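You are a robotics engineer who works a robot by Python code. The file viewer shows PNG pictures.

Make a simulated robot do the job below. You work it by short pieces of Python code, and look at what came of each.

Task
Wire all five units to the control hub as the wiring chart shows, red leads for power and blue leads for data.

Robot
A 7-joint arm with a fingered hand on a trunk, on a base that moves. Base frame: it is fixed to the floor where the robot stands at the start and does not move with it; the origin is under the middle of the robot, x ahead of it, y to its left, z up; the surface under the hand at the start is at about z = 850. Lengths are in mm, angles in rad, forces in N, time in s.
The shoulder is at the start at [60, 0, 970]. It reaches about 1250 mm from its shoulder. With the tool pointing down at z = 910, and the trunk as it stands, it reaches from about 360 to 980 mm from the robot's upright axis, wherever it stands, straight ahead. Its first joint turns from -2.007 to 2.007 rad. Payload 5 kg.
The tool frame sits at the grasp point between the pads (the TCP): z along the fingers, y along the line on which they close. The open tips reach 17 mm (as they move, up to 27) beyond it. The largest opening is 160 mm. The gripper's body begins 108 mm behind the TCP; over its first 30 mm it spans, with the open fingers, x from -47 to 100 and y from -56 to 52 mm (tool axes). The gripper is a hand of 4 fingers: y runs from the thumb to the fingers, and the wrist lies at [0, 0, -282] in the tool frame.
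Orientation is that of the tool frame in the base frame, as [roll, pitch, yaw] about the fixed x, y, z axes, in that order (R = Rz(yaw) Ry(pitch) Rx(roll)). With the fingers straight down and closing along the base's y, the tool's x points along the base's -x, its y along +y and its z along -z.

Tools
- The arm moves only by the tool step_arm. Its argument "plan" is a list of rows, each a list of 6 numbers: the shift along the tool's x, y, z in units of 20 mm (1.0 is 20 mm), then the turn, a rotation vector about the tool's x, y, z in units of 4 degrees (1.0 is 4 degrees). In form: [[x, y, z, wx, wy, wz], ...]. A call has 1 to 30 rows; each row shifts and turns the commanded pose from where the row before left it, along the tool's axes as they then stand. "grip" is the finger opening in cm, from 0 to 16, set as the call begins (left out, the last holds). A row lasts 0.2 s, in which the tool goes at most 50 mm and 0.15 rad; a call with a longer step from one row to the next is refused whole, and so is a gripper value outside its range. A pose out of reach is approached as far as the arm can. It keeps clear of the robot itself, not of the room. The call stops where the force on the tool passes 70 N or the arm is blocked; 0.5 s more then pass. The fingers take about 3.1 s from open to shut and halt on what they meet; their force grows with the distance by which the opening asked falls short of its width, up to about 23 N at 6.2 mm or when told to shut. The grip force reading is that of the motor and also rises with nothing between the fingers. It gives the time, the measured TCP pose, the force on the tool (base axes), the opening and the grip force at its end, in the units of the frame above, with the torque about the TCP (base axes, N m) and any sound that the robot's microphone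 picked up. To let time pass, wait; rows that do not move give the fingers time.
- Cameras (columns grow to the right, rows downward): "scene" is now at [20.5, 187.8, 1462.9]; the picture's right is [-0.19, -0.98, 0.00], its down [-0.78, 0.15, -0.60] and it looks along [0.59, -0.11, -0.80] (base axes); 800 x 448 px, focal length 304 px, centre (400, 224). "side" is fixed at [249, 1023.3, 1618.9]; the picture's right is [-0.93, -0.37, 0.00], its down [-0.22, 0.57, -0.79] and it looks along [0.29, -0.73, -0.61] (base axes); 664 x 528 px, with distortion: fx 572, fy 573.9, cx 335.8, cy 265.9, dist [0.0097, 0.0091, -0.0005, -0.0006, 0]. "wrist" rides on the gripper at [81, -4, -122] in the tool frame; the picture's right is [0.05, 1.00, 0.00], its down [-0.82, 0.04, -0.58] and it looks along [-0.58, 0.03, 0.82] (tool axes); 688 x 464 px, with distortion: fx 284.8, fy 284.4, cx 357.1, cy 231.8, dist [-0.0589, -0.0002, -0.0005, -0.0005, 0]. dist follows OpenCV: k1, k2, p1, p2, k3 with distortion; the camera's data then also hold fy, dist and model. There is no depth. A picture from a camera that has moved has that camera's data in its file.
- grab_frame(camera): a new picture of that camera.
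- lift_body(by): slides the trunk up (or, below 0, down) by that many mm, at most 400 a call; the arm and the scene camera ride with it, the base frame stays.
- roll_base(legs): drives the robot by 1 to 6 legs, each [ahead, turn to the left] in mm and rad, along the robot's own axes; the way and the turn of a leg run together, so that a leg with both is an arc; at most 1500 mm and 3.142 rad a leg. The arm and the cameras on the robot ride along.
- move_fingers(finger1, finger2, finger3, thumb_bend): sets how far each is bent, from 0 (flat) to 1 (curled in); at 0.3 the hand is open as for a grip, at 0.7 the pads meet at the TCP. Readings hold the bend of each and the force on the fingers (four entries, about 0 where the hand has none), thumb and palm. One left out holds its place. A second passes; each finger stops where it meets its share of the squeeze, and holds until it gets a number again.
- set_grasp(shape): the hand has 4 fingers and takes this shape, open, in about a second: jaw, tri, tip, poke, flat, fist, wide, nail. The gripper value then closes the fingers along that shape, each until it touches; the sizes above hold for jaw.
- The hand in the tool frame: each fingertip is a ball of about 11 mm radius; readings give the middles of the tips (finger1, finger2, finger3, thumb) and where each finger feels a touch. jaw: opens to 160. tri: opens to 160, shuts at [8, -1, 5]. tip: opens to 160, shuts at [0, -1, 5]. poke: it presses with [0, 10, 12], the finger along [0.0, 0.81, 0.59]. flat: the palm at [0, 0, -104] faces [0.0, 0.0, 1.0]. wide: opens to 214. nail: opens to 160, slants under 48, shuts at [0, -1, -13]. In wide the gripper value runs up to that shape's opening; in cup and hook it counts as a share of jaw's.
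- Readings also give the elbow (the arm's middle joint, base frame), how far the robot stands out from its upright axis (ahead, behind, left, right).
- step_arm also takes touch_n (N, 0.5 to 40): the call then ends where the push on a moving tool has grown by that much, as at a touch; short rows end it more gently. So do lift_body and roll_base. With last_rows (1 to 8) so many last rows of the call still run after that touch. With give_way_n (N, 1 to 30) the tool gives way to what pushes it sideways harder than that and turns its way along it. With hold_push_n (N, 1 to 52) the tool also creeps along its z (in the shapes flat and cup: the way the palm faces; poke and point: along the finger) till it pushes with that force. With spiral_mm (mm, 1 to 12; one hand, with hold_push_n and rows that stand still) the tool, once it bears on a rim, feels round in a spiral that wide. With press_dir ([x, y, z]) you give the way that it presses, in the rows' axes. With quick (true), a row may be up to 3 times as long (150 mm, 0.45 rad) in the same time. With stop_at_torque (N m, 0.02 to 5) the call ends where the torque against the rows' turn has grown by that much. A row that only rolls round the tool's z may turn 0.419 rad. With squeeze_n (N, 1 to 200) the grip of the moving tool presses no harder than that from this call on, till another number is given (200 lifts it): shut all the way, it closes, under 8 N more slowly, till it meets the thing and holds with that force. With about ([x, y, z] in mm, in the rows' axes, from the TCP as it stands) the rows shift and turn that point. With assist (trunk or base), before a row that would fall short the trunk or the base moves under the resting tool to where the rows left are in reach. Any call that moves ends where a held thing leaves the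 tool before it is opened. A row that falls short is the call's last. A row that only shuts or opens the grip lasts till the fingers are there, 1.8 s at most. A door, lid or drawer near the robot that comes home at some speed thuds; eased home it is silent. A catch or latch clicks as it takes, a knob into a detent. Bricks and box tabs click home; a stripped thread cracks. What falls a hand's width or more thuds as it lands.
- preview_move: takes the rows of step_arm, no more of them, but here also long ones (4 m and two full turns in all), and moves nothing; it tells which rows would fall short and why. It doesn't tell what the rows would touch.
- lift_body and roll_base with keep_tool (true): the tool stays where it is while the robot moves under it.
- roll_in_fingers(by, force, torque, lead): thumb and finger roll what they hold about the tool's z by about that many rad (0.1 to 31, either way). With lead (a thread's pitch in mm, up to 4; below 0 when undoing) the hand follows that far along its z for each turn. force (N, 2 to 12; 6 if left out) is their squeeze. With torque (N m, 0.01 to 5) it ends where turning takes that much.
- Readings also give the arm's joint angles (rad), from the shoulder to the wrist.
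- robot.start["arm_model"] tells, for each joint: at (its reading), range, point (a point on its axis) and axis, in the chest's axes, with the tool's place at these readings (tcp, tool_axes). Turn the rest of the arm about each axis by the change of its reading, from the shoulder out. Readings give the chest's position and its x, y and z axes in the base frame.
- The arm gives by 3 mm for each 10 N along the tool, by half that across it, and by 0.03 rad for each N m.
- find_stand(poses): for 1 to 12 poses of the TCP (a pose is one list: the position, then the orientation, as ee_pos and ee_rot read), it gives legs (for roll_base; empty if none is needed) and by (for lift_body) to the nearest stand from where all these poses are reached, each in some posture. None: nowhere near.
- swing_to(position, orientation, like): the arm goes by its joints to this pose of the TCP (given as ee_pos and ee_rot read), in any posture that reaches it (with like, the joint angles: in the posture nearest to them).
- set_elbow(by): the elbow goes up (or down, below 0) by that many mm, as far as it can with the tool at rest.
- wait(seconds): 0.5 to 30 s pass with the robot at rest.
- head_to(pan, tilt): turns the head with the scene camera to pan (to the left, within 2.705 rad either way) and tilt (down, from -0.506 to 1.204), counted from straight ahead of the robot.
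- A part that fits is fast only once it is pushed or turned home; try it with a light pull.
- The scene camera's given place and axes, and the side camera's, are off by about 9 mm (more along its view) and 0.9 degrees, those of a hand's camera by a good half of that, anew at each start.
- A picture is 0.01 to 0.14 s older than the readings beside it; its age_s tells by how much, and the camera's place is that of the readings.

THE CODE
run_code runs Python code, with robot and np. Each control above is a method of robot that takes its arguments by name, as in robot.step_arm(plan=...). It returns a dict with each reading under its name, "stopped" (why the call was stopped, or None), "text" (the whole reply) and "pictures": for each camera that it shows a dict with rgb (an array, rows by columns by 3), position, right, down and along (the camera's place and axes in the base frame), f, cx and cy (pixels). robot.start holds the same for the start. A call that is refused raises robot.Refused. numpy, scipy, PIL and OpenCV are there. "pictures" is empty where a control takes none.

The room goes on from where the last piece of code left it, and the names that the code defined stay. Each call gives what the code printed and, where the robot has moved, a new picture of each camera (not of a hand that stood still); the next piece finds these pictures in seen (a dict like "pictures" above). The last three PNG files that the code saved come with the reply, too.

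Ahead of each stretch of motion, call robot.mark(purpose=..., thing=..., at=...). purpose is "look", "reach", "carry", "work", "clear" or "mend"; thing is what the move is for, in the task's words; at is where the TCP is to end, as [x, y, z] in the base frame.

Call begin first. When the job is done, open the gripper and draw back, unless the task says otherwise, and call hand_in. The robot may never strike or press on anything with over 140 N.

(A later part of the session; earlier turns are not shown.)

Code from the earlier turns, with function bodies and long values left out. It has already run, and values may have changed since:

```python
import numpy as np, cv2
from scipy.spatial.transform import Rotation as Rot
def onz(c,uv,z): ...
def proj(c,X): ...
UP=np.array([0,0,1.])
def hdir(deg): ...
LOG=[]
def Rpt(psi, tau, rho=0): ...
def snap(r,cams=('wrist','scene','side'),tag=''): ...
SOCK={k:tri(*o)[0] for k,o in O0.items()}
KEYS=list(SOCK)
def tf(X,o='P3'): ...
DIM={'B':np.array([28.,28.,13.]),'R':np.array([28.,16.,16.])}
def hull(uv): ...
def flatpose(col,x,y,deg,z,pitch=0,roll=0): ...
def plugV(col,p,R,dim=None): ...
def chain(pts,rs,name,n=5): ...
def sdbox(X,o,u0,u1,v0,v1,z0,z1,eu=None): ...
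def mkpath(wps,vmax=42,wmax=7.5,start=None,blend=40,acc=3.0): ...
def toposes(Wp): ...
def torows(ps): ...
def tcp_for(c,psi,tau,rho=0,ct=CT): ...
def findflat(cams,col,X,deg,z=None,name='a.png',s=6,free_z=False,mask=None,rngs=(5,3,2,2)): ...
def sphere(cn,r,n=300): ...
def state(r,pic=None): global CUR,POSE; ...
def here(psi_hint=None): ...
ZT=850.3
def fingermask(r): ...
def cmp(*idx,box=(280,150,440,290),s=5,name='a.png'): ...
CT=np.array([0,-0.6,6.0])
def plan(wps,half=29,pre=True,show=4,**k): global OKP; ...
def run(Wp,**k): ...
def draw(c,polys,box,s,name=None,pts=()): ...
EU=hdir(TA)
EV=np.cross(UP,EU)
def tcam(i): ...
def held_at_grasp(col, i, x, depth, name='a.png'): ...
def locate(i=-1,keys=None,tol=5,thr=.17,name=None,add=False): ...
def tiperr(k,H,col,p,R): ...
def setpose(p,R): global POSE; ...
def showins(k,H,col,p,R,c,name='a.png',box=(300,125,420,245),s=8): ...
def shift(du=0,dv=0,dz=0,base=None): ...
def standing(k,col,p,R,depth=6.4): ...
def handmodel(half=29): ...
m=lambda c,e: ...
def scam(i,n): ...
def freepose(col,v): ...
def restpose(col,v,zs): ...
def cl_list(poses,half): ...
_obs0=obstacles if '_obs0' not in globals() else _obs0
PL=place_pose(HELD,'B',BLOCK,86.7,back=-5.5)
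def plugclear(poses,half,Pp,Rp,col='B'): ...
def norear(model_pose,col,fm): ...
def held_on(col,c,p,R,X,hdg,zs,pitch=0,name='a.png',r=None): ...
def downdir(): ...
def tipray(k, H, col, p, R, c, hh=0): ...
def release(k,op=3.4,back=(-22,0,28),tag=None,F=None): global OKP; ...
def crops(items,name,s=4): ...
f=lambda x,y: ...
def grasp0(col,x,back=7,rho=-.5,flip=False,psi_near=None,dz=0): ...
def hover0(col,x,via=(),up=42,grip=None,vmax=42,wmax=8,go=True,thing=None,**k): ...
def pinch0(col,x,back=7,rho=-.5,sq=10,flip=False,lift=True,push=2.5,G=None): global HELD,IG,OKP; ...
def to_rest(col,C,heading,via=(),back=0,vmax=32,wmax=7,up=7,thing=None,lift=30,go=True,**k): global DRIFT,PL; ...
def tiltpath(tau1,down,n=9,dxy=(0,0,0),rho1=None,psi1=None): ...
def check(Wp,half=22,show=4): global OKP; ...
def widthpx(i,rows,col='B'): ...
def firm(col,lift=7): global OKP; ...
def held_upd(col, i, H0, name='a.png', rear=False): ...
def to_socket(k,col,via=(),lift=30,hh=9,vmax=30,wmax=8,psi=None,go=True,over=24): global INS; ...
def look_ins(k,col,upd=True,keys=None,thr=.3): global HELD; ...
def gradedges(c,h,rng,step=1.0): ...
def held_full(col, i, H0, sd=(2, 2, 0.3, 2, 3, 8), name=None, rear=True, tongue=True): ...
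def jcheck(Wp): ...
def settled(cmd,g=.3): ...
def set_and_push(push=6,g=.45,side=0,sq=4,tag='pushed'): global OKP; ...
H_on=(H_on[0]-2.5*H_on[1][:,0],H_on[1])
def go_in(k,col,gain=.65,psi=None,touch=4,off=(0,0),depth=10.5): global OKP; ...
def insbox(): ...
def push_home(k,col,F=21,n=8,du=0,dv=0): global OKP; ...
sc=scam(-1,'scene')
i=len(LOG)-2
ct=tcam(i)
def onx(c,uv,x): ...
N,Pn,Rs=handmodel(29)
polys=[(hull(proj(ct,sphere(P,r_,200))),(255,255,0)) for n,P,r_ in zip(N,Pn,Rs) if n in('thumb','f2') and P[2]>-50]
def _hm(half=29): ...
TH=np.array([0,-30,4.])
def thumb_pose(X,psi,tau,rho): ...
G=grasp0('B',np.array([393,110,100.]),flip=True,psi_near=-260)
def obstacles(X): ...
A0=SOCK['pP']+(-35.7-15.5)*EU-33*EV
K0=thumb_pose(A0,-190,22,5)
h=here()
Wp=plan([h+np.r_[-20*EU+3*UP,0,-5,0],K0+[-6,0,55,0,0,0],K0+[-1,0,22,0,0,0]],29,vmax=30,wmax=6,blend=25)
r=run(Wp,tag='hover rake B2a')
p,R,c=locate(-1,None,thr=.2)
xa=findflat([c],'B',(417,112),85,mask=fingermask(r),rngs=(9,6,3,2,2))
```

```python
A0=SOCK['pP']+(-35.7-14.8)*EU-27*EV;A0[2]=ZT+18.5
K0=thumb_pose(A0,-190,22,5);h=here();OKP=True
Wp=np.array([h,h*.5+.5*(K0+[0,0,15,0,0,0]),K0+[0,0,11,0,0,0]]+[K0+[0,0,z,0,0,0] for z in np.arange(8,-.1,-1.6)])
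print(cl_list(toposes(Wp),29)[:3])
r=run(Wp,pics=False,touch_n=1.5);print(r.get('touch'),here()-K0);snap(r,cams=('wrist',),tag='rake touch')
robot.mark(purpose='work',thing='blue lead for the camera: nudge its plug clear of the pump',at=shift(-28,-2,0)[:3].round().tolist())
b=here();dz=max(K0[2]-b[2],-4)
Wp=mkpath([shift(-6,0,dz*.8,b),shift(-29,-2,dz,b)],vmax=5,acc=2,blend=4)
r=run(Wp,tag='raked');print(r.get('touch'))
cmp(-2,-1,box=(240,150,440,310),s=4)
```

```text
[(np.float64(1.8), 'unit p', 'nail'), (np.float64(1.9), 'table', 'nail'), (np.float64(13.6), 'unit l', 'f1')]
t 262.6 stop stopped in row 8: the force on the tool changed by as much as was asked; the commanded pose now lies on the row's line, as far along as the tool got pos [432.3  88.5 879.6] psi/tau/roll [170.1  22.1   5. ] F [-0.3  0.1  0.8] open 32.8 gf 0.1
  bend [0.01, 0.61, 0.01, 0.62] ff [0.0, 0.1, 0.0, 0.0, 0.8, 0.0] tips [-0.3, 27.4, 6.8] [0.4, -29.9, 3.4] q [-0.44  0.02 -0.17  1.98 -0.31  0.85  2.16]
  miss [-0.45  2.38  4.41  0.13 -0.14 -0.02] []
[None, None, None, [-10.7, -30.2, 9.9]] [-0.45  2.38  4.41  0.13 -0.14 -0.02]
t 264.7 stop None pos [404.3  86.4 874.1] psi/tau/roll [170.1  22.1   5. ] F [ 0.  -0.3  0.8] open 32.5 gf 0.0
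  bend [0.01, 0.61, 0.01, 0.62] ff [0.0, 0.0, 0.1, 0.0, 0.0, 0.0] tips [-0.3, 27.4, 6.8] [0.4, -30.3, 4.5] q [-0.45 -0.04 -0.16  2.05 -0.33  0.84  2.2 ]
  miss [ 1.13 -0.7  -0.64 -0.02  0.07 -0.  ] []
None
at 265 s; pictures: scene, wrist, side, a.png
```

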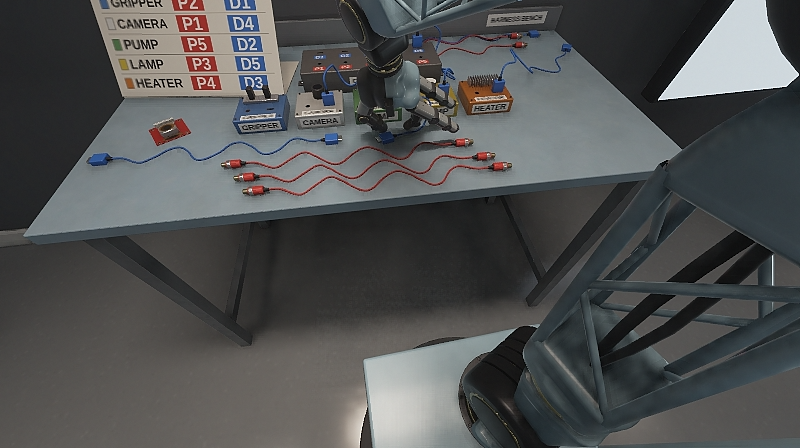

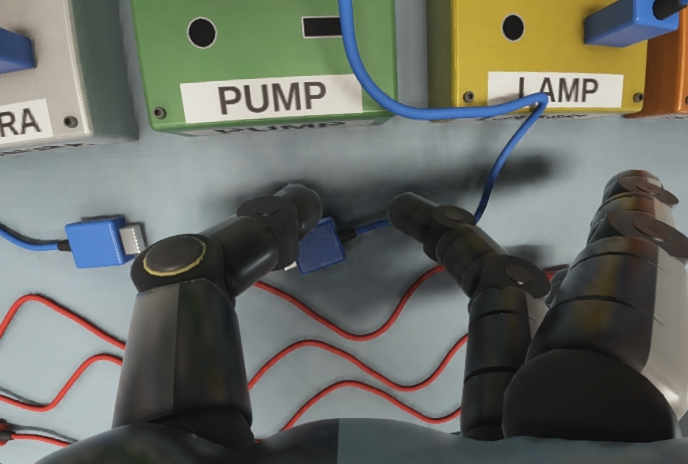

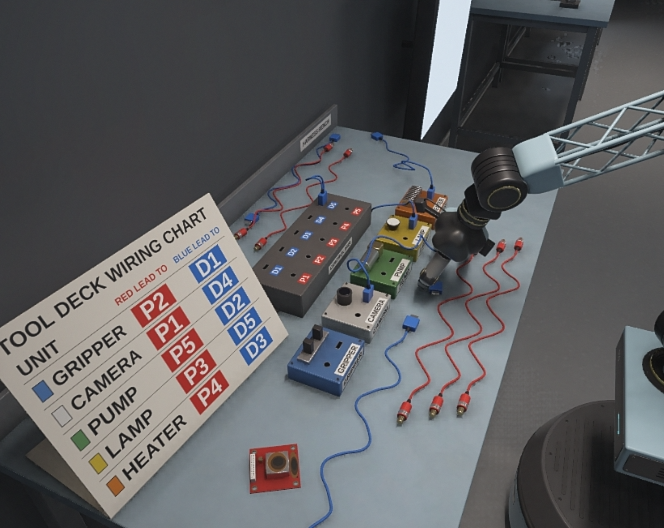

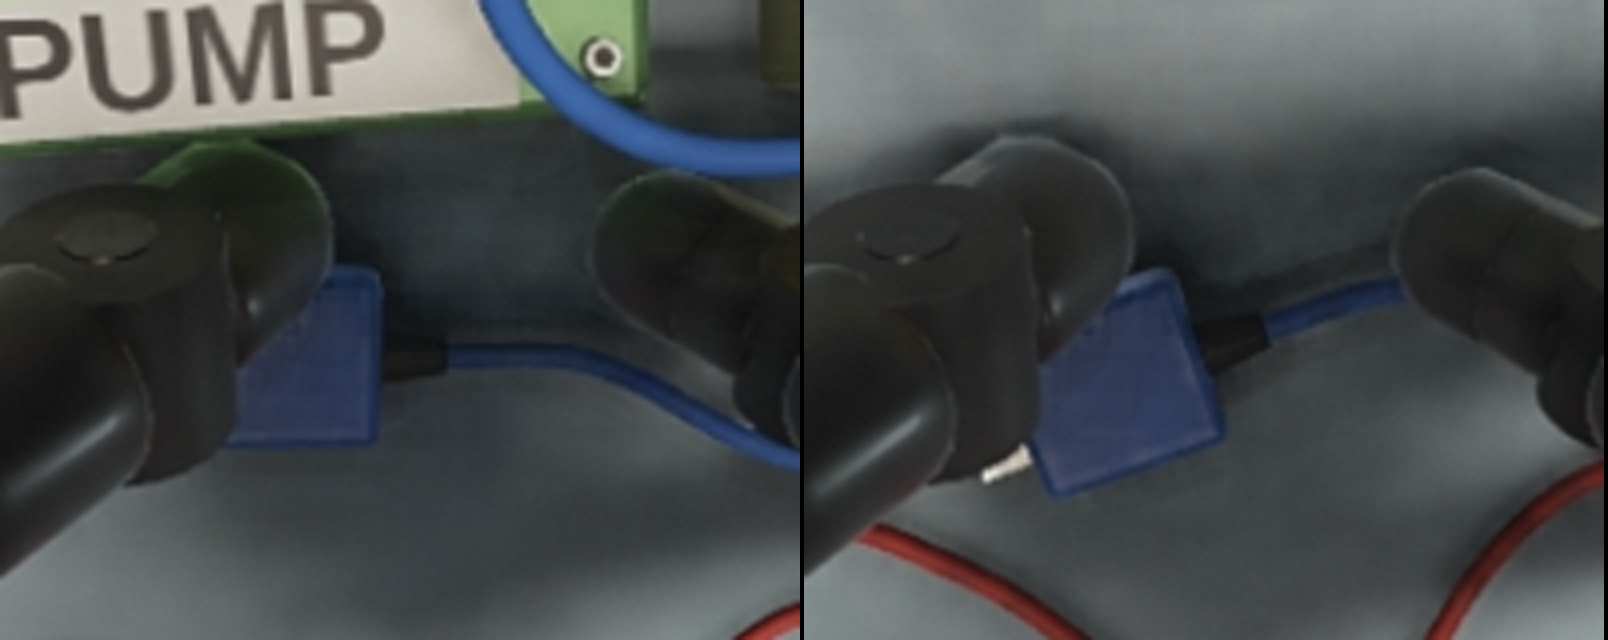

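```python
p,R,c=locate(-1,None,thr=.2);setpose(p,R)
xa=findflat([c],'B',(390,108),100,mask=fingermask(r),rngs=(9,6,3,2,2),name=None);print(tf(np.r_[xa[:2],850],'pP'))
G=grasp0('B',xa,back=6,flip=True,psi_near=-260);print(G,cl_list(toposes([G]),29)[:3]);h=here()
Wp=plan([h+[2,0,16,-4,-2,0],G+[0,0,26,8,3,0],G+[0,0,22,0,0,0]],29,vmax=20,wmax=8,blend=15);jcheck(Wp)
robot.mark(purpose='reach',thing='blue lead for the camera',at=G[:3].round().tolist())
r=run(Wp,tag='hover B2a')
p,R,c=locate(-1,None,thr=.2);setpose(p,R)
xa=findflat([c],'B',xa[:2],xa[2],mask=fingermask(r),rngs=(9,6,3,2,2));print(tf(np.r_[xa[:2],850],'pP'),here()-Wp[-1])
print(cl_list(toposes([grasp0('B',xa,back=6,flip=True)]),29)[:3])
```

```text
locate [ 2.66 -0.43 -0.43  0.32  0.19  2.66] {'pP': (np.float64(0.06), [0.0, -0.0]), 'lP': (np.float64(0.04), [0.0, 0.0])}
plug [387.52 109.92 101.68] err 0.11 [105]
[-102.64  -35.99  850.  ]
[ 387.72  103.79  869.2  -256.32    0.     -0.5 ] [(np.float64(0.7), 'table', 'nail'), (np.float64(9.4), 'unit p', 'thumb'), (np.float64(52.0), 'feat p', 'thumb')]
clear: table/nail 2.2@0, table/thumb 6.4@0, table/f2 11.1@0, unit p/thumb 20.3@12
12 rows; would fall short: row 11 (row 11: the arm would meet the robot's body; short by 2.0 mm and 0.07 rad; another posture of the arm reaches the last pose; with assist the robot looks for a place from which the rows are in reach)
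joint margins [0.98 0.28 1.71 0.52 2.53 0.78 0.  ] j2min -0.04 ikerr 0.000 end [-0.98  0.12 -0.85  1.83  0.1   1.23  3.  ]
Traceback (most recent call last):
  File "code147", line 7, in <module>
    r=run(Wp,tag='hover B2a')
  File "code34", line 12, in run
    if not OKP: raise RuntimeError('preview not clean')
                ^^^^^^^^^^^^^^^^^^^^^^^^^^^^^^^^^^^^^^^
RuntimeError: preview not clean
at 265 s; pictures: scene, wrist, side
```

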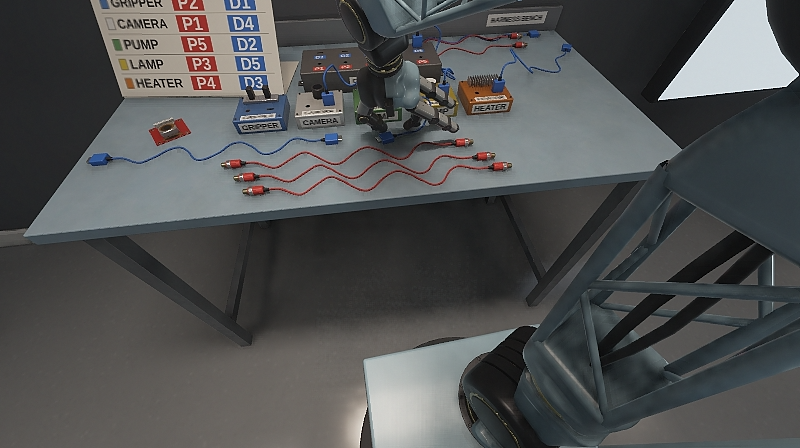

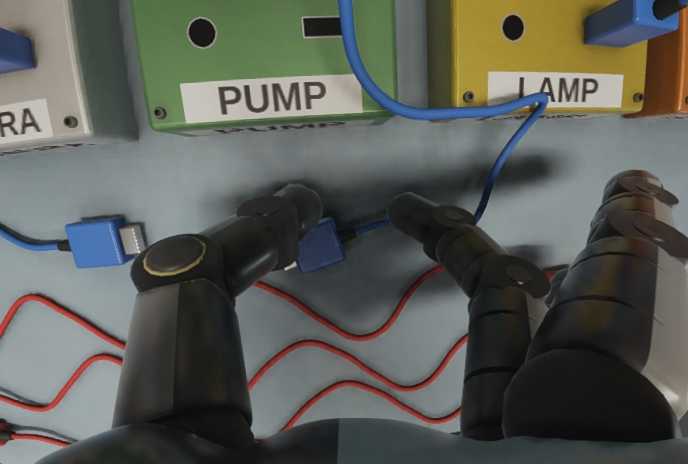

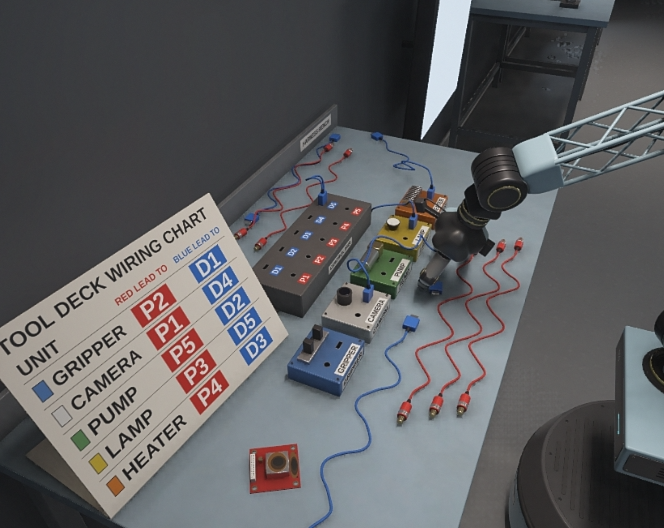

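```python
def prev(Wp):
    global OKP
    t=robot.preview_move(plan=torows(toposes(Wp)))['text'].split('\n')[0];OKP='every row is in reach' in t;print(t[:200]);return OKP
for dpsi in(2,4,6,9):
    G=grasp0('B',xa+[0,0,dpsi],back=6,flip=True,psi_near=-260)
    Wp=mkpath([h+[2,0,16,-4,-2,0],G+[0,0,26,8,3,0],G+[0,0,22,0,0,0]],vmax=20,wmax=8,blend=15,acc=4)
    if prev(np.vstack([Wp,G+[0,0,10,0,0,0],G])): break
print(dpsi,G)
robot.mark(purpose='reach',thing='blue lead for the camera',at=G[:3].round().tolist())
r=run(Wp,tag='hover B2a')
p,R,c=locate(-1,None,thr=.2);setpose(p,R)
xa=findflat([c],'B',xa[:2],xa[2],mask=fingermask(r),rngs=(9,6,3,2,2));print(tf(np.r_[xa[:2],850],'pP'),here()-Wp[-1])
print(cl_list(toposes([grasp0('B',xa,back=6,flip=True)]),29)[:3],[l for l in CUR['text'].split('\n') if 'allow' in l])
```

```text
every row is in reach
2 [ 387.93  103.8   869.2  -254.32    0.     -0.5 ]
t 267.6 stop None pos [388.4 105.  893. ] psi/tau/roll [108.7   1.2  -0.5] F [0.1 0.  0.3] open 32.5 gf 0.0
  bend [0.01, 0.61, 0.01, 0.62] ff [0.1, 0.1, 0.0, 0.0, 0.1, 0.0] tips [-0.3, 27.4, 6.8] [0.4, -30.3, 4.5] q [-0.4   0.08 -0.2   1.83 -0.    1.22  3.02]
  miss [ 0.31  3.04  0.08  2.81  1.21 -0.19] []
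locate [ 1.01 -1.53 -1.67  1.25  0.92 -0.41] {'pP': (np.float64(0.05), [0.0, 0.1]), 'pD': (np.float64(0.14), [-0.2, -0.4])}
plug [387.97 109.75 101.56] err 0.29 [135]
[-102.18  -36.14  850.  ] [ 0.1   0.43  0.51  2.86  1.28 -0.16]
[(np.float64(0.7), 'table', 'nail'), (np.float64(9.0), 'unit p', 'thumb'), (np.float64(51.5), 'feat p', 'thumb')] ["joints allow a turn about the tool's z of: [0.0, -5.934]"]
at 268 s; pictures: scene, wrist, side, a.png
```

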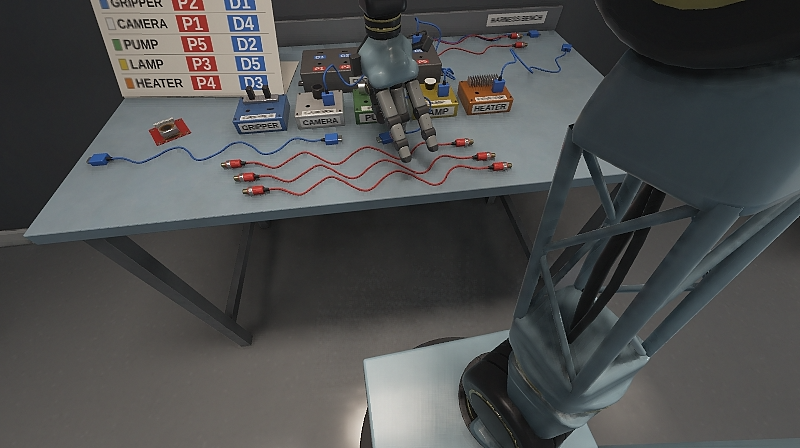

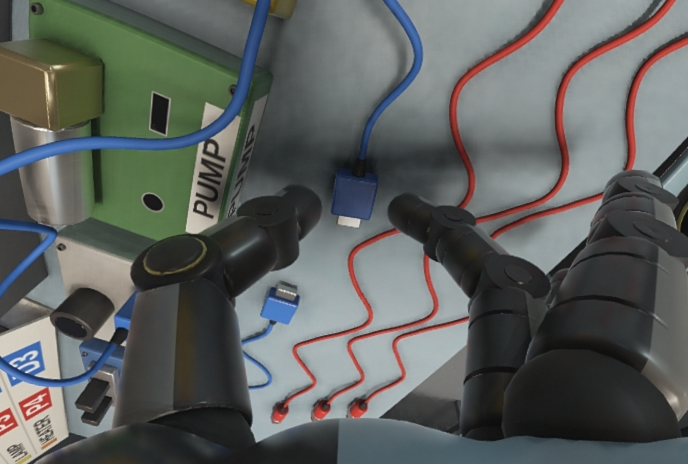

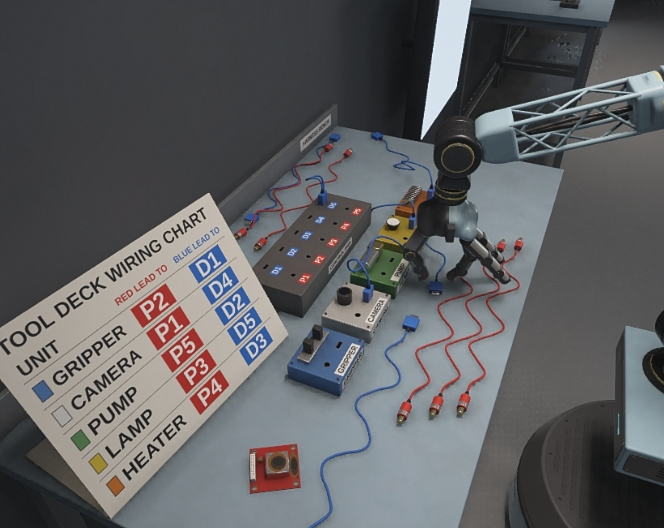

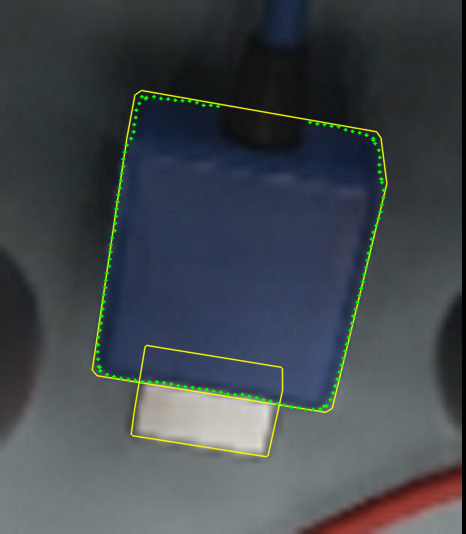

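```python
setpose(p,Rpt(-254.32,0,-.5))
G=grasp0('B',xa,back=6.3,flip=True);G=tcp_for(G[:3]+Rpt(*G[3:])@CT,-251,0,-.5)
r=pinch0('B',xa,sq=8,G=G)
HELD=held_at_grasp('B',IG,xa,18.7,name='b.png')
FN=SOCK['hP']+38.5*EU-24*EV;FN[2]=904.9
Wp=to_rest('B',FN,255,via=[np.r_[430,90,985,-215,0,0],np.r_[505,-40,1020,-140,0,0]],go=False);jcheck(Wp)
```

```text
touch True [None, [-6.8, 26.1, 19.1], None, None] off [2.53 2.72 1.36 2.71 1.16 0.12]
t 271.8 stop None pos [387.2 104.  868.1] psi/tau/roll [111.8   1.   -0.3] F [0.55 0.   1.66] open 22.2 gf 8.4
  bend [0.2, 0.65, 0.19, 0.64] ff [0.1, 7.5, 0.1, 0.1, 9.4, 0.0] tips [-0.4, 20.6, 7.1] [0.1, -25.6, 3.8] q [-0.39  0.1  -0.2   1.86  0.    1.18  2.95]
[None, [1.1, 12.1, 6.5], None, [-3.8, -18.1, 9.7]]
held [-7.75 -2.7  12.29] axis [-0.99 -0.15 -0.02] w [-0.15  0.99 -0.01] err 0.41 95 pose-depth 19.0
place [ 517.28 -148.28  923.6   -96.47    0.95   -0.39] [(np.float64(-3.3), 'feat h', 'thumb'), (np.float64(7.6), 'unit h', 'nail'), (np.float64(11.3), 'plug hD', 'nail'), (np.float64(16.4), 'hub', 'f1d')]
clear: table/nail 0.6@0, table/f2 1.9@0, table/thumb 2.7@0, table/f3d 3.9@0
27 rows; every row is in reach
joint margins [1.57 0.4  2.36 0.71 2.82 0.44 0.05] j2min 0.09 ikerr 0.000 end [ 0.17  0.35 -0.08  1.38  0.04  1.42 -0.14]
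at 272 s; pictures: scene, wrist, side, b.png
```

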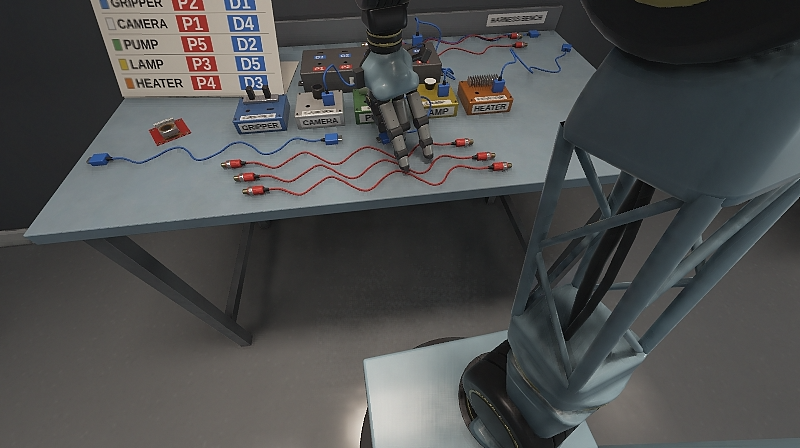

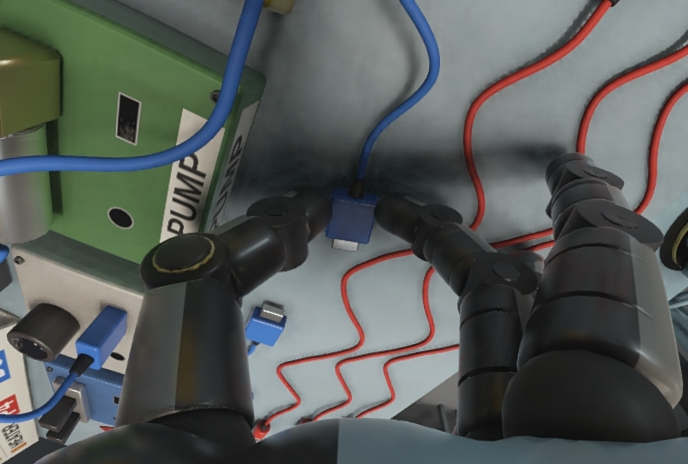

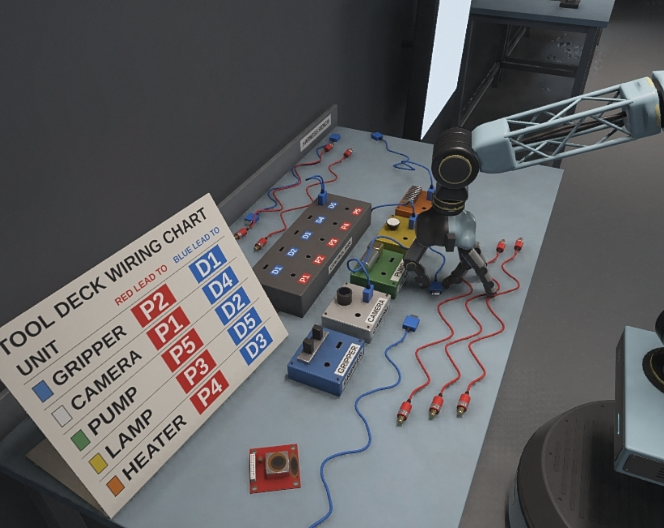

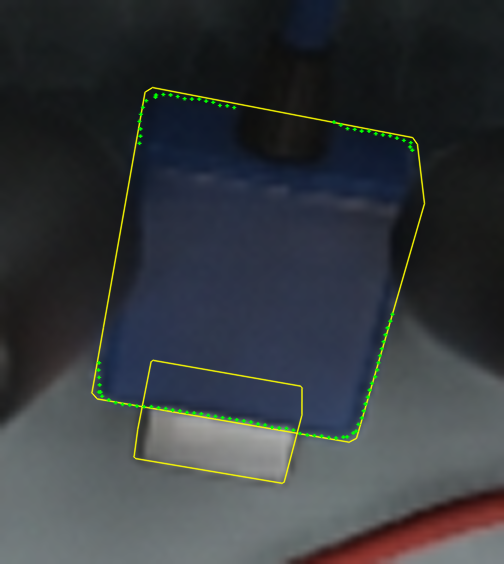

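```python
robot.mark(purpose='carry',thing='blue lead for the camera',at=PL[:3].round().tolist())
r=run(Wp,tag='over rest');print(r.get('touch'))
p,R,c=locate(-1,None,thr=.2);setpose(p,R);print(PL-here())
H2=held_full('B',-1,HELD,sd=(2,2,.3,3,4,8),name='a.png')
```

```text
t 277.6 stop None pos [ 514.4 -150.8  929.8] psi/tau/roll [-96.6   0.5  -0.4] F [-0.7  0.  -0.6] open 22.1 gf 7.6
  bend [0.27, 0.65, 0.27, 0.64] ff [0.0, 6.9, 0.0, 0.1, 6.7, 0.1] tips [-0.4, 20.6, 7.1] [0.0, -24.6, 4.0] q [ 0.18  0.35 -0.07  1.39  0.03  1.41 -0.13]
  miss [-2.23 -2.23 -0.48 -0.14 -0.41 -0.1 ] []
[None, [0.6, 12.2, 6.9], None, [-0.9, -13.7, 7.1]]
locate [ 0.8   0.21  0.23 -0.29  0.84  0.16] {'hP': (np.float64(0.03), [0.0, 0.0])}
[ 1.33  2.63 -6.46  0.12  0.43  0.05]
full [ 0.32 -0.1  -0.07  1.68  3.08 -0.28  0.34] held [-8.21 -2.24 12.33] axis [-1.   -0.1  -0.02] w [-0.09  0.99 -0.04] 88 23 err 0.20
at 278 s; pictures: scene, wrist, side, a.png
```

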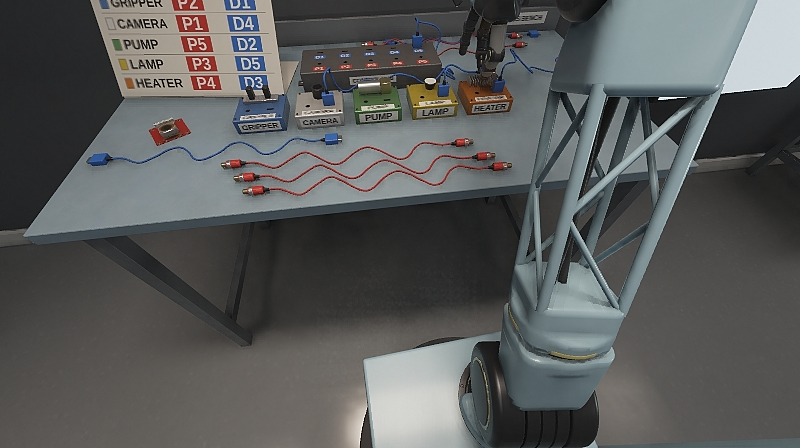

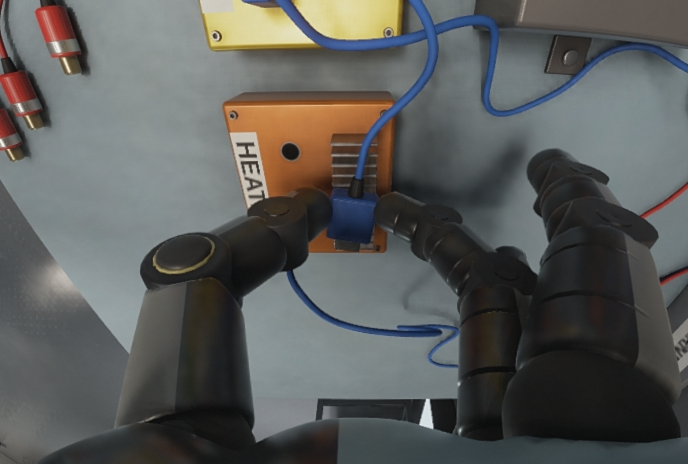

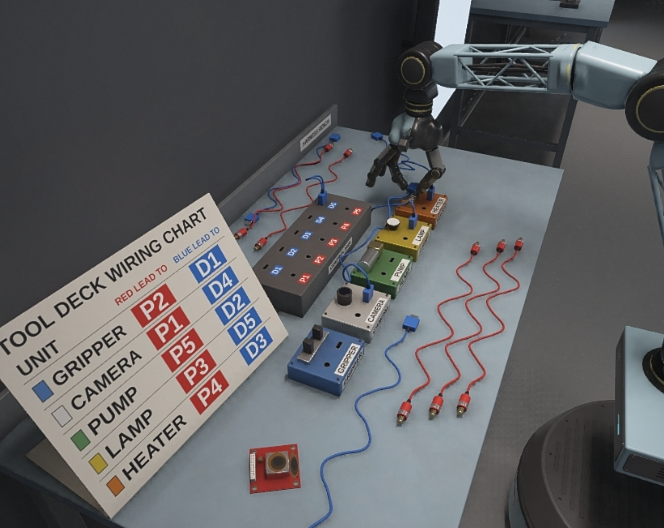

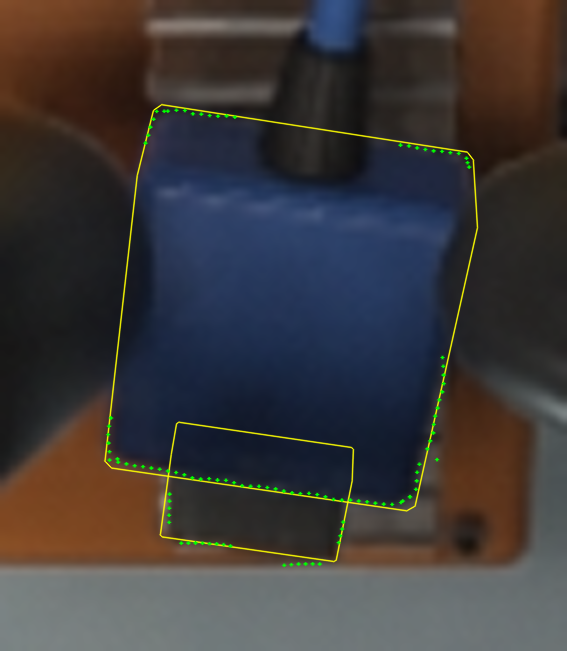

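```python
HELD=H2
def rest_tilt(col,zs,push=4,down=2,g=.5,side=0,sq=4,dpsi=0,rho1=1,fwd=0,tau1=44):
    global OKP,H_on
    b=here();d=PL-b;d[3:]=0;d[:2]*=g;d[:3]+=side*np.cross(UP,hdir(b[3]));OKP=True
    Wp=np.array([b,b+d*[.6,.6,.25,0,0,0],b+d*[1,1,.5,0,0,0]]+[b+d+[0,0,2.5-k*1.2,0,0,0] for k in range(0,8)])
    r=run(Wp,pics=False,touch_n=2.5,quiet=True);print('contact',r['stopped'] is not None,'dz %.1f'%(here()[2]-PL[2]),'dxy',(here()-PL)[:2])
    robot.mark(purpose='work',thing='lead: seat its plug deeper in the pinch',at=(PL[:3]-[0,0,8]).round().tolist())
    b=here();a=POSE[1]@HELD[1][:,0];n=3;sg=np.sign(HELD[1][0,0])
    A=np.array([b+np.r_[(fwd*a-push*UP)*j/n,0,0,0] for j in range(n+1)])
    P_=POSE;setpose(A[-1][:3],P_[1]);T=tiltpath(sg*tau1,down,rho1=rho1,psi1=b[3]+dpsi);setpose(*P_)
    r=run(np.vstack([A,T[1:]]),pics=False,squeeze_n=sq);print(r.get('touch'))
    snap(r,cams=('wrist',),tag='tilted');return rest_look(col,zs)
def rest_look(col,zs,name='a.png'):
    global H_on
    p,R,c=locate(-1,None,thr=.15);setpose(p,R);hp=(p+R@CT)[2]-zs
    sg=np.sign(HELD[1][0,0]);ax=R@np.array([sg,0,0.])+R@np.array([0,0,1.]);hd=np.degrees(np.arctan2(ax[1],ax[0]))
    back=abs((HELD[0]-CT)@HELD[1][:,0]);Pp,Rp,_=freepose(col,[*(p+R@CT+back*hdir(hd))[:2],zs+DIM[col][2]/2,hd,0,0])
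    H=held_full(col,-1,(R.T@(Pp-p),R.T@Rp),sd=(1.5 if sg>0 else .7,2,3 if sg<0 else .5,3,5,10),name=name,tongue=sg>0,rear=sg<0)
    A=R@H[1];print('pinch height %.1f'%hp,'plug ypr',Rot.from_matrix(A).as_euler('ZYX',degrees=True),'tips',[np.round(H[1].T@(np.array(CUR['fingertips'][k])-H[0]),1) for k in(1,3)],'lowest %.1f'%(plugV(col,p+R@H[0],A)[0][:,2].min()-zs))
    H_on=H;return hp
hp=rest_tilt('B',904.9,push=4,down=2,dpsi=-4,fwd=1.2,side=-.8)
```

```text
contact True dz -0.9 dxy [-2.65  0.05]
t 282.6 stop None pos [ 517.4 -144.7  914.3] psi/tau/roll [-100.5  -44.1    1. ] F [0.2 0.8 0.4] open 19.3 gf 3.7
  bend [0.18, 0.67, 0.18, 0.65] ff [0.1, 2.3, 0.0, 0.1, 2.3, 0.0] tips [0.1, 18.0, 5.4] [-0.1, -23.3, 4.3] q [-0.21  0.42 -0.18  1.5  -0.68  1.44  0.38]
  miss [ 0.95  1.02  0.15 -0.08  0.03  0.03] []
[None, [-0.3, 10.4, 5.5], None, [-0.2, -15.5, 4.2]]
locate [ 1.99  0.58  0.54 -0.61  1.27  0.13] {'hP': (np.float64(0.05), [0.0, 0.0])}
full [ 0.03 -2.28  0.6  -0.05 -2.65 -0.1   0.01] held [-6.74 -3.24 10.85] axis [-0.72 -0.05  0.69] w [-0.02  1.    0.05] 45 0 err 0.23
pinch height 5.8 plug ypr [-103.03   -0.1    -0.05] tips [array([-9.7, 20.8, -0.4]), array([ -8.4, -20.5,  -0.3])] lowest 0.6
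at 283 s; pictures: scene, wrist, side, a.png
```

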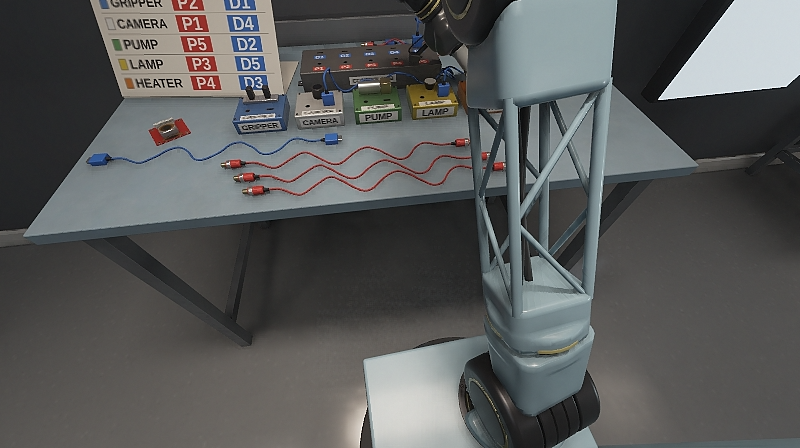

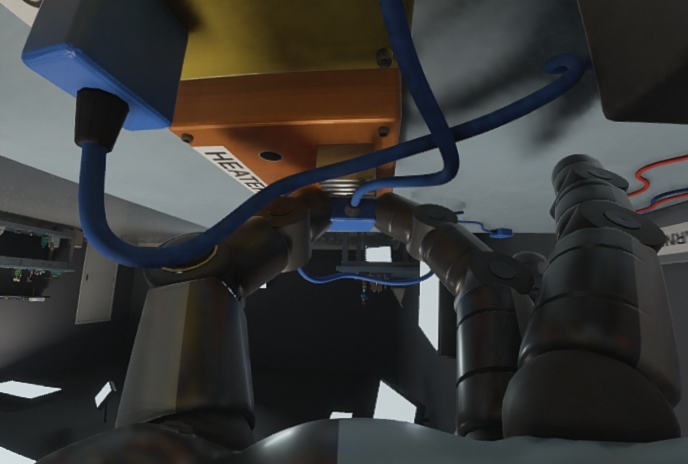

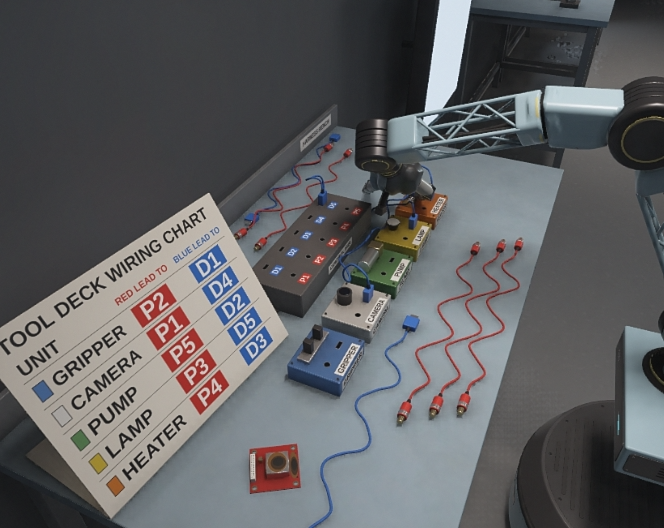

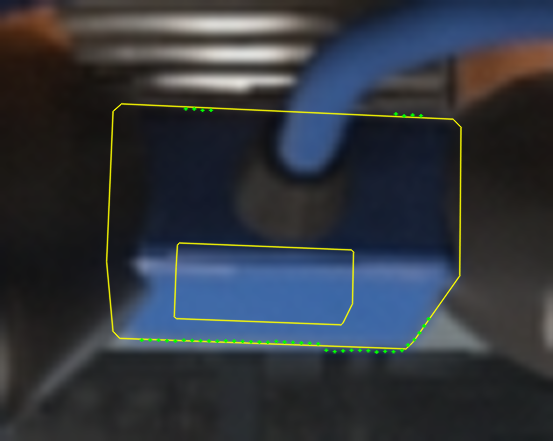

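```python
r=firm('B')
p,R,c=locate(-1,None,thr=.15);setpose(p,R)
HELD=held_full('B',-1,H_on,sd=(.7,2,2,4,3,8),name='a.png',tongue=False)
h=here()
Wp=to_socket('D4','B',via=[h+[5,0,60,-5,20,0],np.r_[620,-20,1030,-150,20,0]],lift=20,go=False);jcheck(Wp)
```

```text
t 285.1 stop None pos [ 516.8 -145.4  920. ] psi/tau/roll [-100.4  -43.8    1.2] F [ 0.15 -0.05 -0.15] open 132.4 gf 19.1
  bend [0.04, 0.68, 0.03, 0.65] ff [0.0, 19.3, 0.0, 0.0, 19.4, 0.1] tips [-0.7, 15.8, 5.3] [-0.3, -20.9, 3.2] q [-0.21  0.41 -0.18  1.49 -0.68  1.45  0.38]
[None, [0.1, 11.2, 4.7], None, [0.3, -15.3, 2.8]]
locate [ 0.97  0.99  0.52 -0.91  0.9  -0.  ] {'hP': (np.float64(0.05), [0.0, 0.0])}
full [ 0.01  0.13  0.36 -0.13  0.04 -1.33 -0.  ] held [-7.12 -3.09 10.44] axis [-0.74 -0.04  0.68] w [-0.02  1.    0.05] 32 0 err 0.09
ins [ 695.96   33.29  955.66 -184.62   47.49    2.57] [(np.float64(6.2), 'plug D5', 'f2'), (np.float64(6.8), 'hub', 'nail'), (np.float64(67.3), 'table', 'nail'), (np.float64(74.1), 'feat p', 'body')]
clear: feat h/thumb 2.7@0, feat h/f2 7.7@0, feat h/nail 9.5@0, plug hD/nail 13.6@0
20 rows; every row is in reach
joint margins [1.56 0.58 2.18 0.94 2.18 0.36 1.23] j2min 0.27 ikerr 0.000 end [-0.39  0.3  -0.38  1.63 -0.09  0.42  1.77]
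at 285 s; pictures: scene, wrist, side, a.png
```

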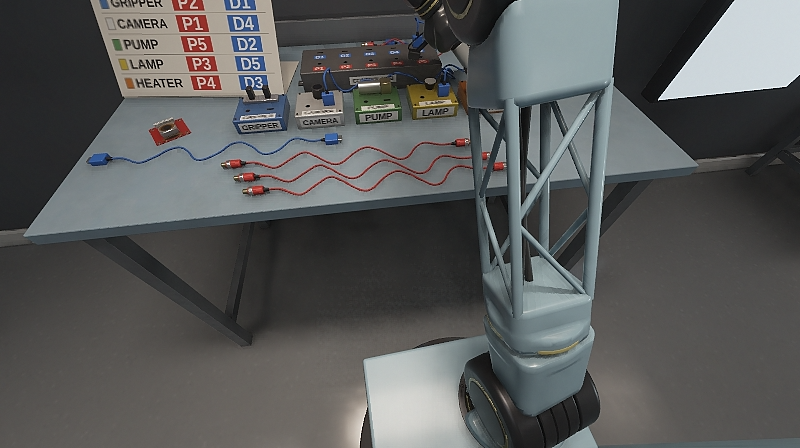

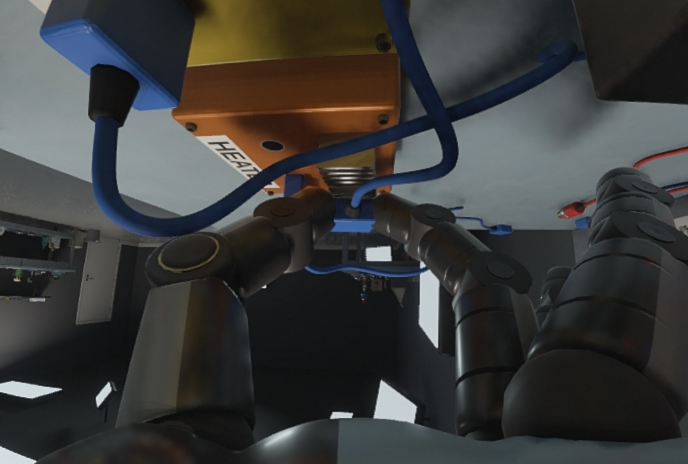

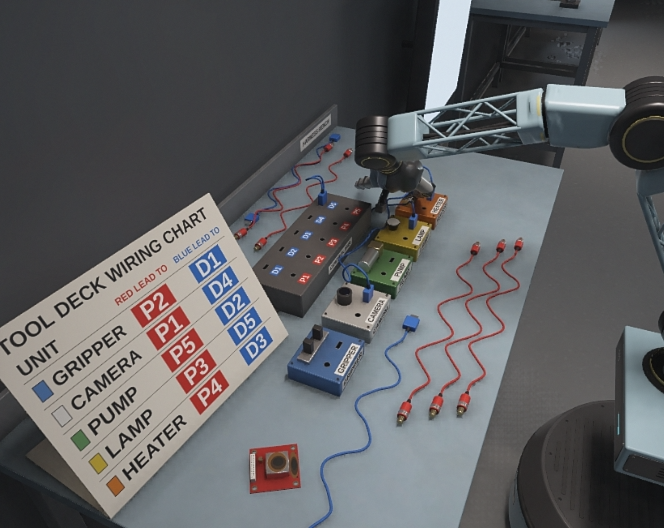

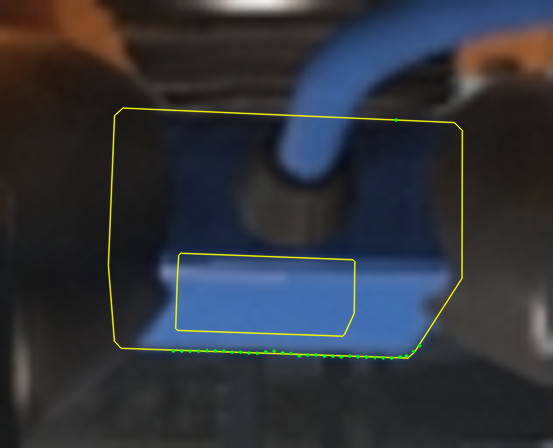

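```python
def look_ins(k,col,keys=None,thr=.2,name2=None):
    global HELD
    p,R,c=locate(-1,keys or [q for q in KEYS if q!=k or HELD[1][0,0]>0],thr=thr);setpose(p,R)
    if HELD[1][0,0]>0: HELD=held_full(col,-1,HELD,name=name2)
    else: HELD=held_full(col,-1,HELD,sd=(.7,2,2,4,3,8),name=name2,tongue=False)
    e=tiperr(k,HELD,col,p,R);showins(k,HELD,col,p,R,c,s=7,box=insbox());return e
robot.mark(purpose='carry',thing='blue lead to hub socket D4',at=INS[:3].round().tolist())
r=run(Wp,tag='hover D4')
e=look_ins('D4','B')
```

```text
t 290.2 stop None pos [695.3  32.4 954.4] psi/tau/roll [175.1  47.3   2.4] F [ 0.5  0.7 -0.3] open 132.3 gf 19.7
  bend [0.04, 0.68, 0.0, 0.65] ff [0.0, 19.4, 0.0, 0.0, 19.4, 0.1] tips [-0.7, 15.8, 5.3] [-0.3, -20.9, 3.2] q [-0.4   0.3  -0.38  1.63 -0.09  0.42  1.78]
  miss [-1.47 -0.16 -1.93 -0.22 -0.13 -0.26] []
locate [ 2.28 -0.21 -1.61 -0.18  0.06 -0.91] {'D1': (np.float64(0.18), [0.1, -0.2]), 'D2': (np.float64(0.1), [0.0, -0.1]), 'P1': (np.float64(0.06), [-0.0, 0.1]), 'P4': (np.float64(0.14), [0.0, -0.0]), 'P5': (np.float64(0.11), [0.0, 0.0])}
full [-0.05 -0.02 -1.16 -0.83  0.13 -1.53 -0.01] held [-6.44 -3.08 11.04] axis [-0.75 -0.04  0.66] w [-0.01  1.    0.06] 27 0 err 0.06
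tip rel. socket (u,v,h) [-1.38 -2.33  8.96] lean u,v [-1.66  0.12] yaw 0.7
at 290 s; pictures: scene, wrist, side, a.png
```

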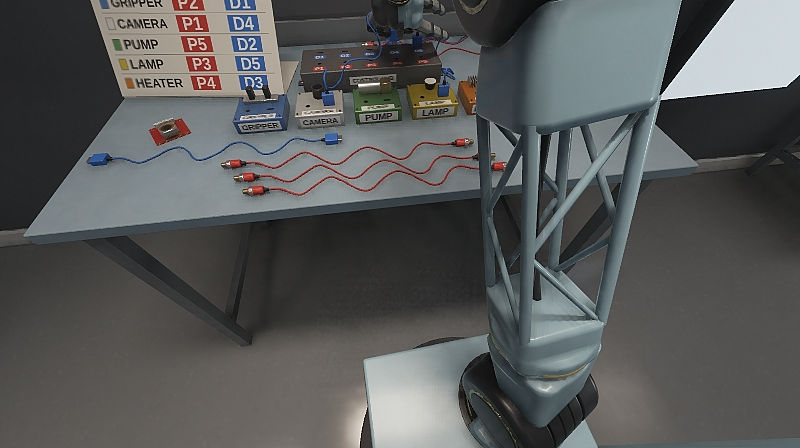

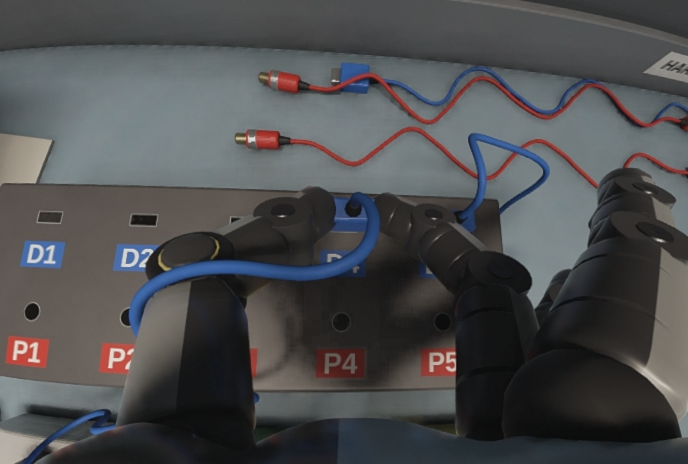

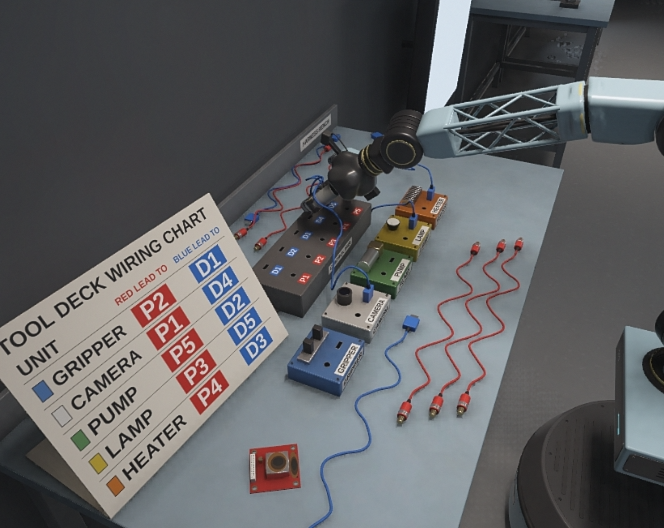

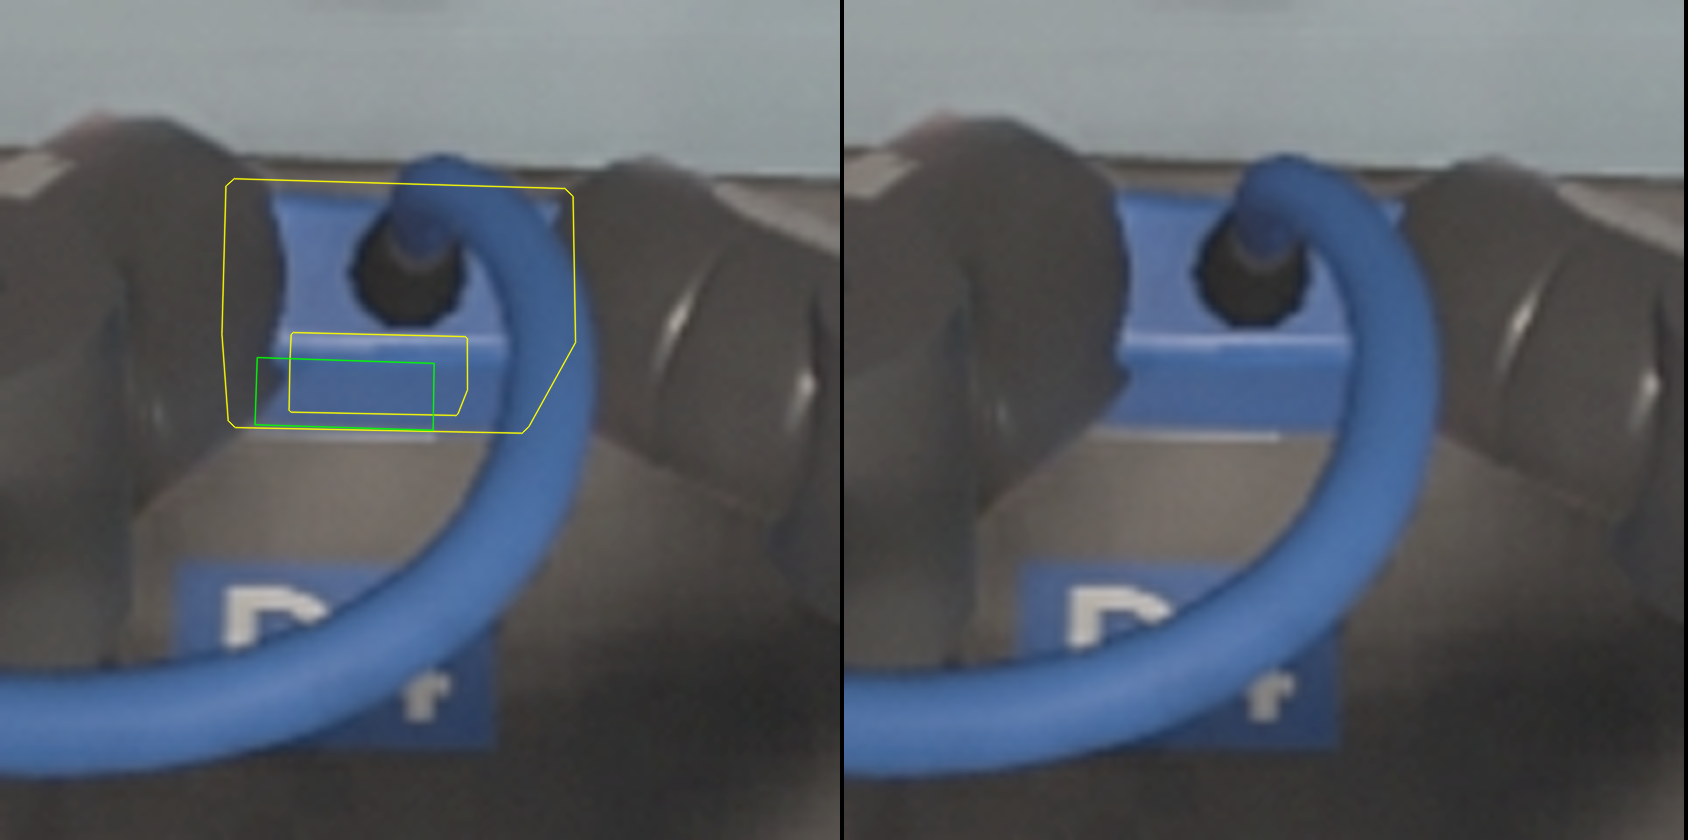

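```python
e=go_in('D4','B',gain=.75,off=(0,.3))
```

```text
correction [ 0.1  2.1 -0.1 -0.7  1.7  0.1] [(np.float64(5.9), 'hub', 'nail'), (np.float64(6.9), 'plug D5', 'f2'), (np.float64(65.7), 'table', 'f3')]
t 292.8 stop stopped in row 10: the force on the tool changed by as much as was asked; the commanded pose now lies on the row's line, as far along as the tool got pos [693.6  34.3 942.8] psi/tau/roll [174.5  49.1   2.6] F [-0.4 -0.9  2.4] open 132.3 gf 19.5
  bend [0.04, 0.68, 0.0, 0.65] ff [0.0, 19.7, 0.1, 0.0, 19.7, 0.1] tips [-0.7, 15.8, 5.3] [-0.3, -20.9, 3.2] q [-0.44  0.3  -0.42  1.67 -0.12  0.35  1.83]
  miss [ 1.62  1.45  5.68  0.11  0.04 -0.02] []
locate [ 2.95  0.7  -1.27 -0.85  1.12 -1.27] {'D1': (np.float64(0.15), [0.1, -0.1]), 'D2': (np.float64(0.11), [-0.0, -0.1]), 'P1': (np.float64(0.06), [0.0, 0.0]), 'P2': (np.float64(0.05), [-0.0, 0.1]), 'P4': (np.float64(0.1), [0.0, -0.0])}
tip rel. socket (u,v,h) [ 0.41 -1.19 -2.44] lean u,v [-0.01 -0.06] yaw 0.2
at 293 s; pictures: scene, wrist, side, a.png
```

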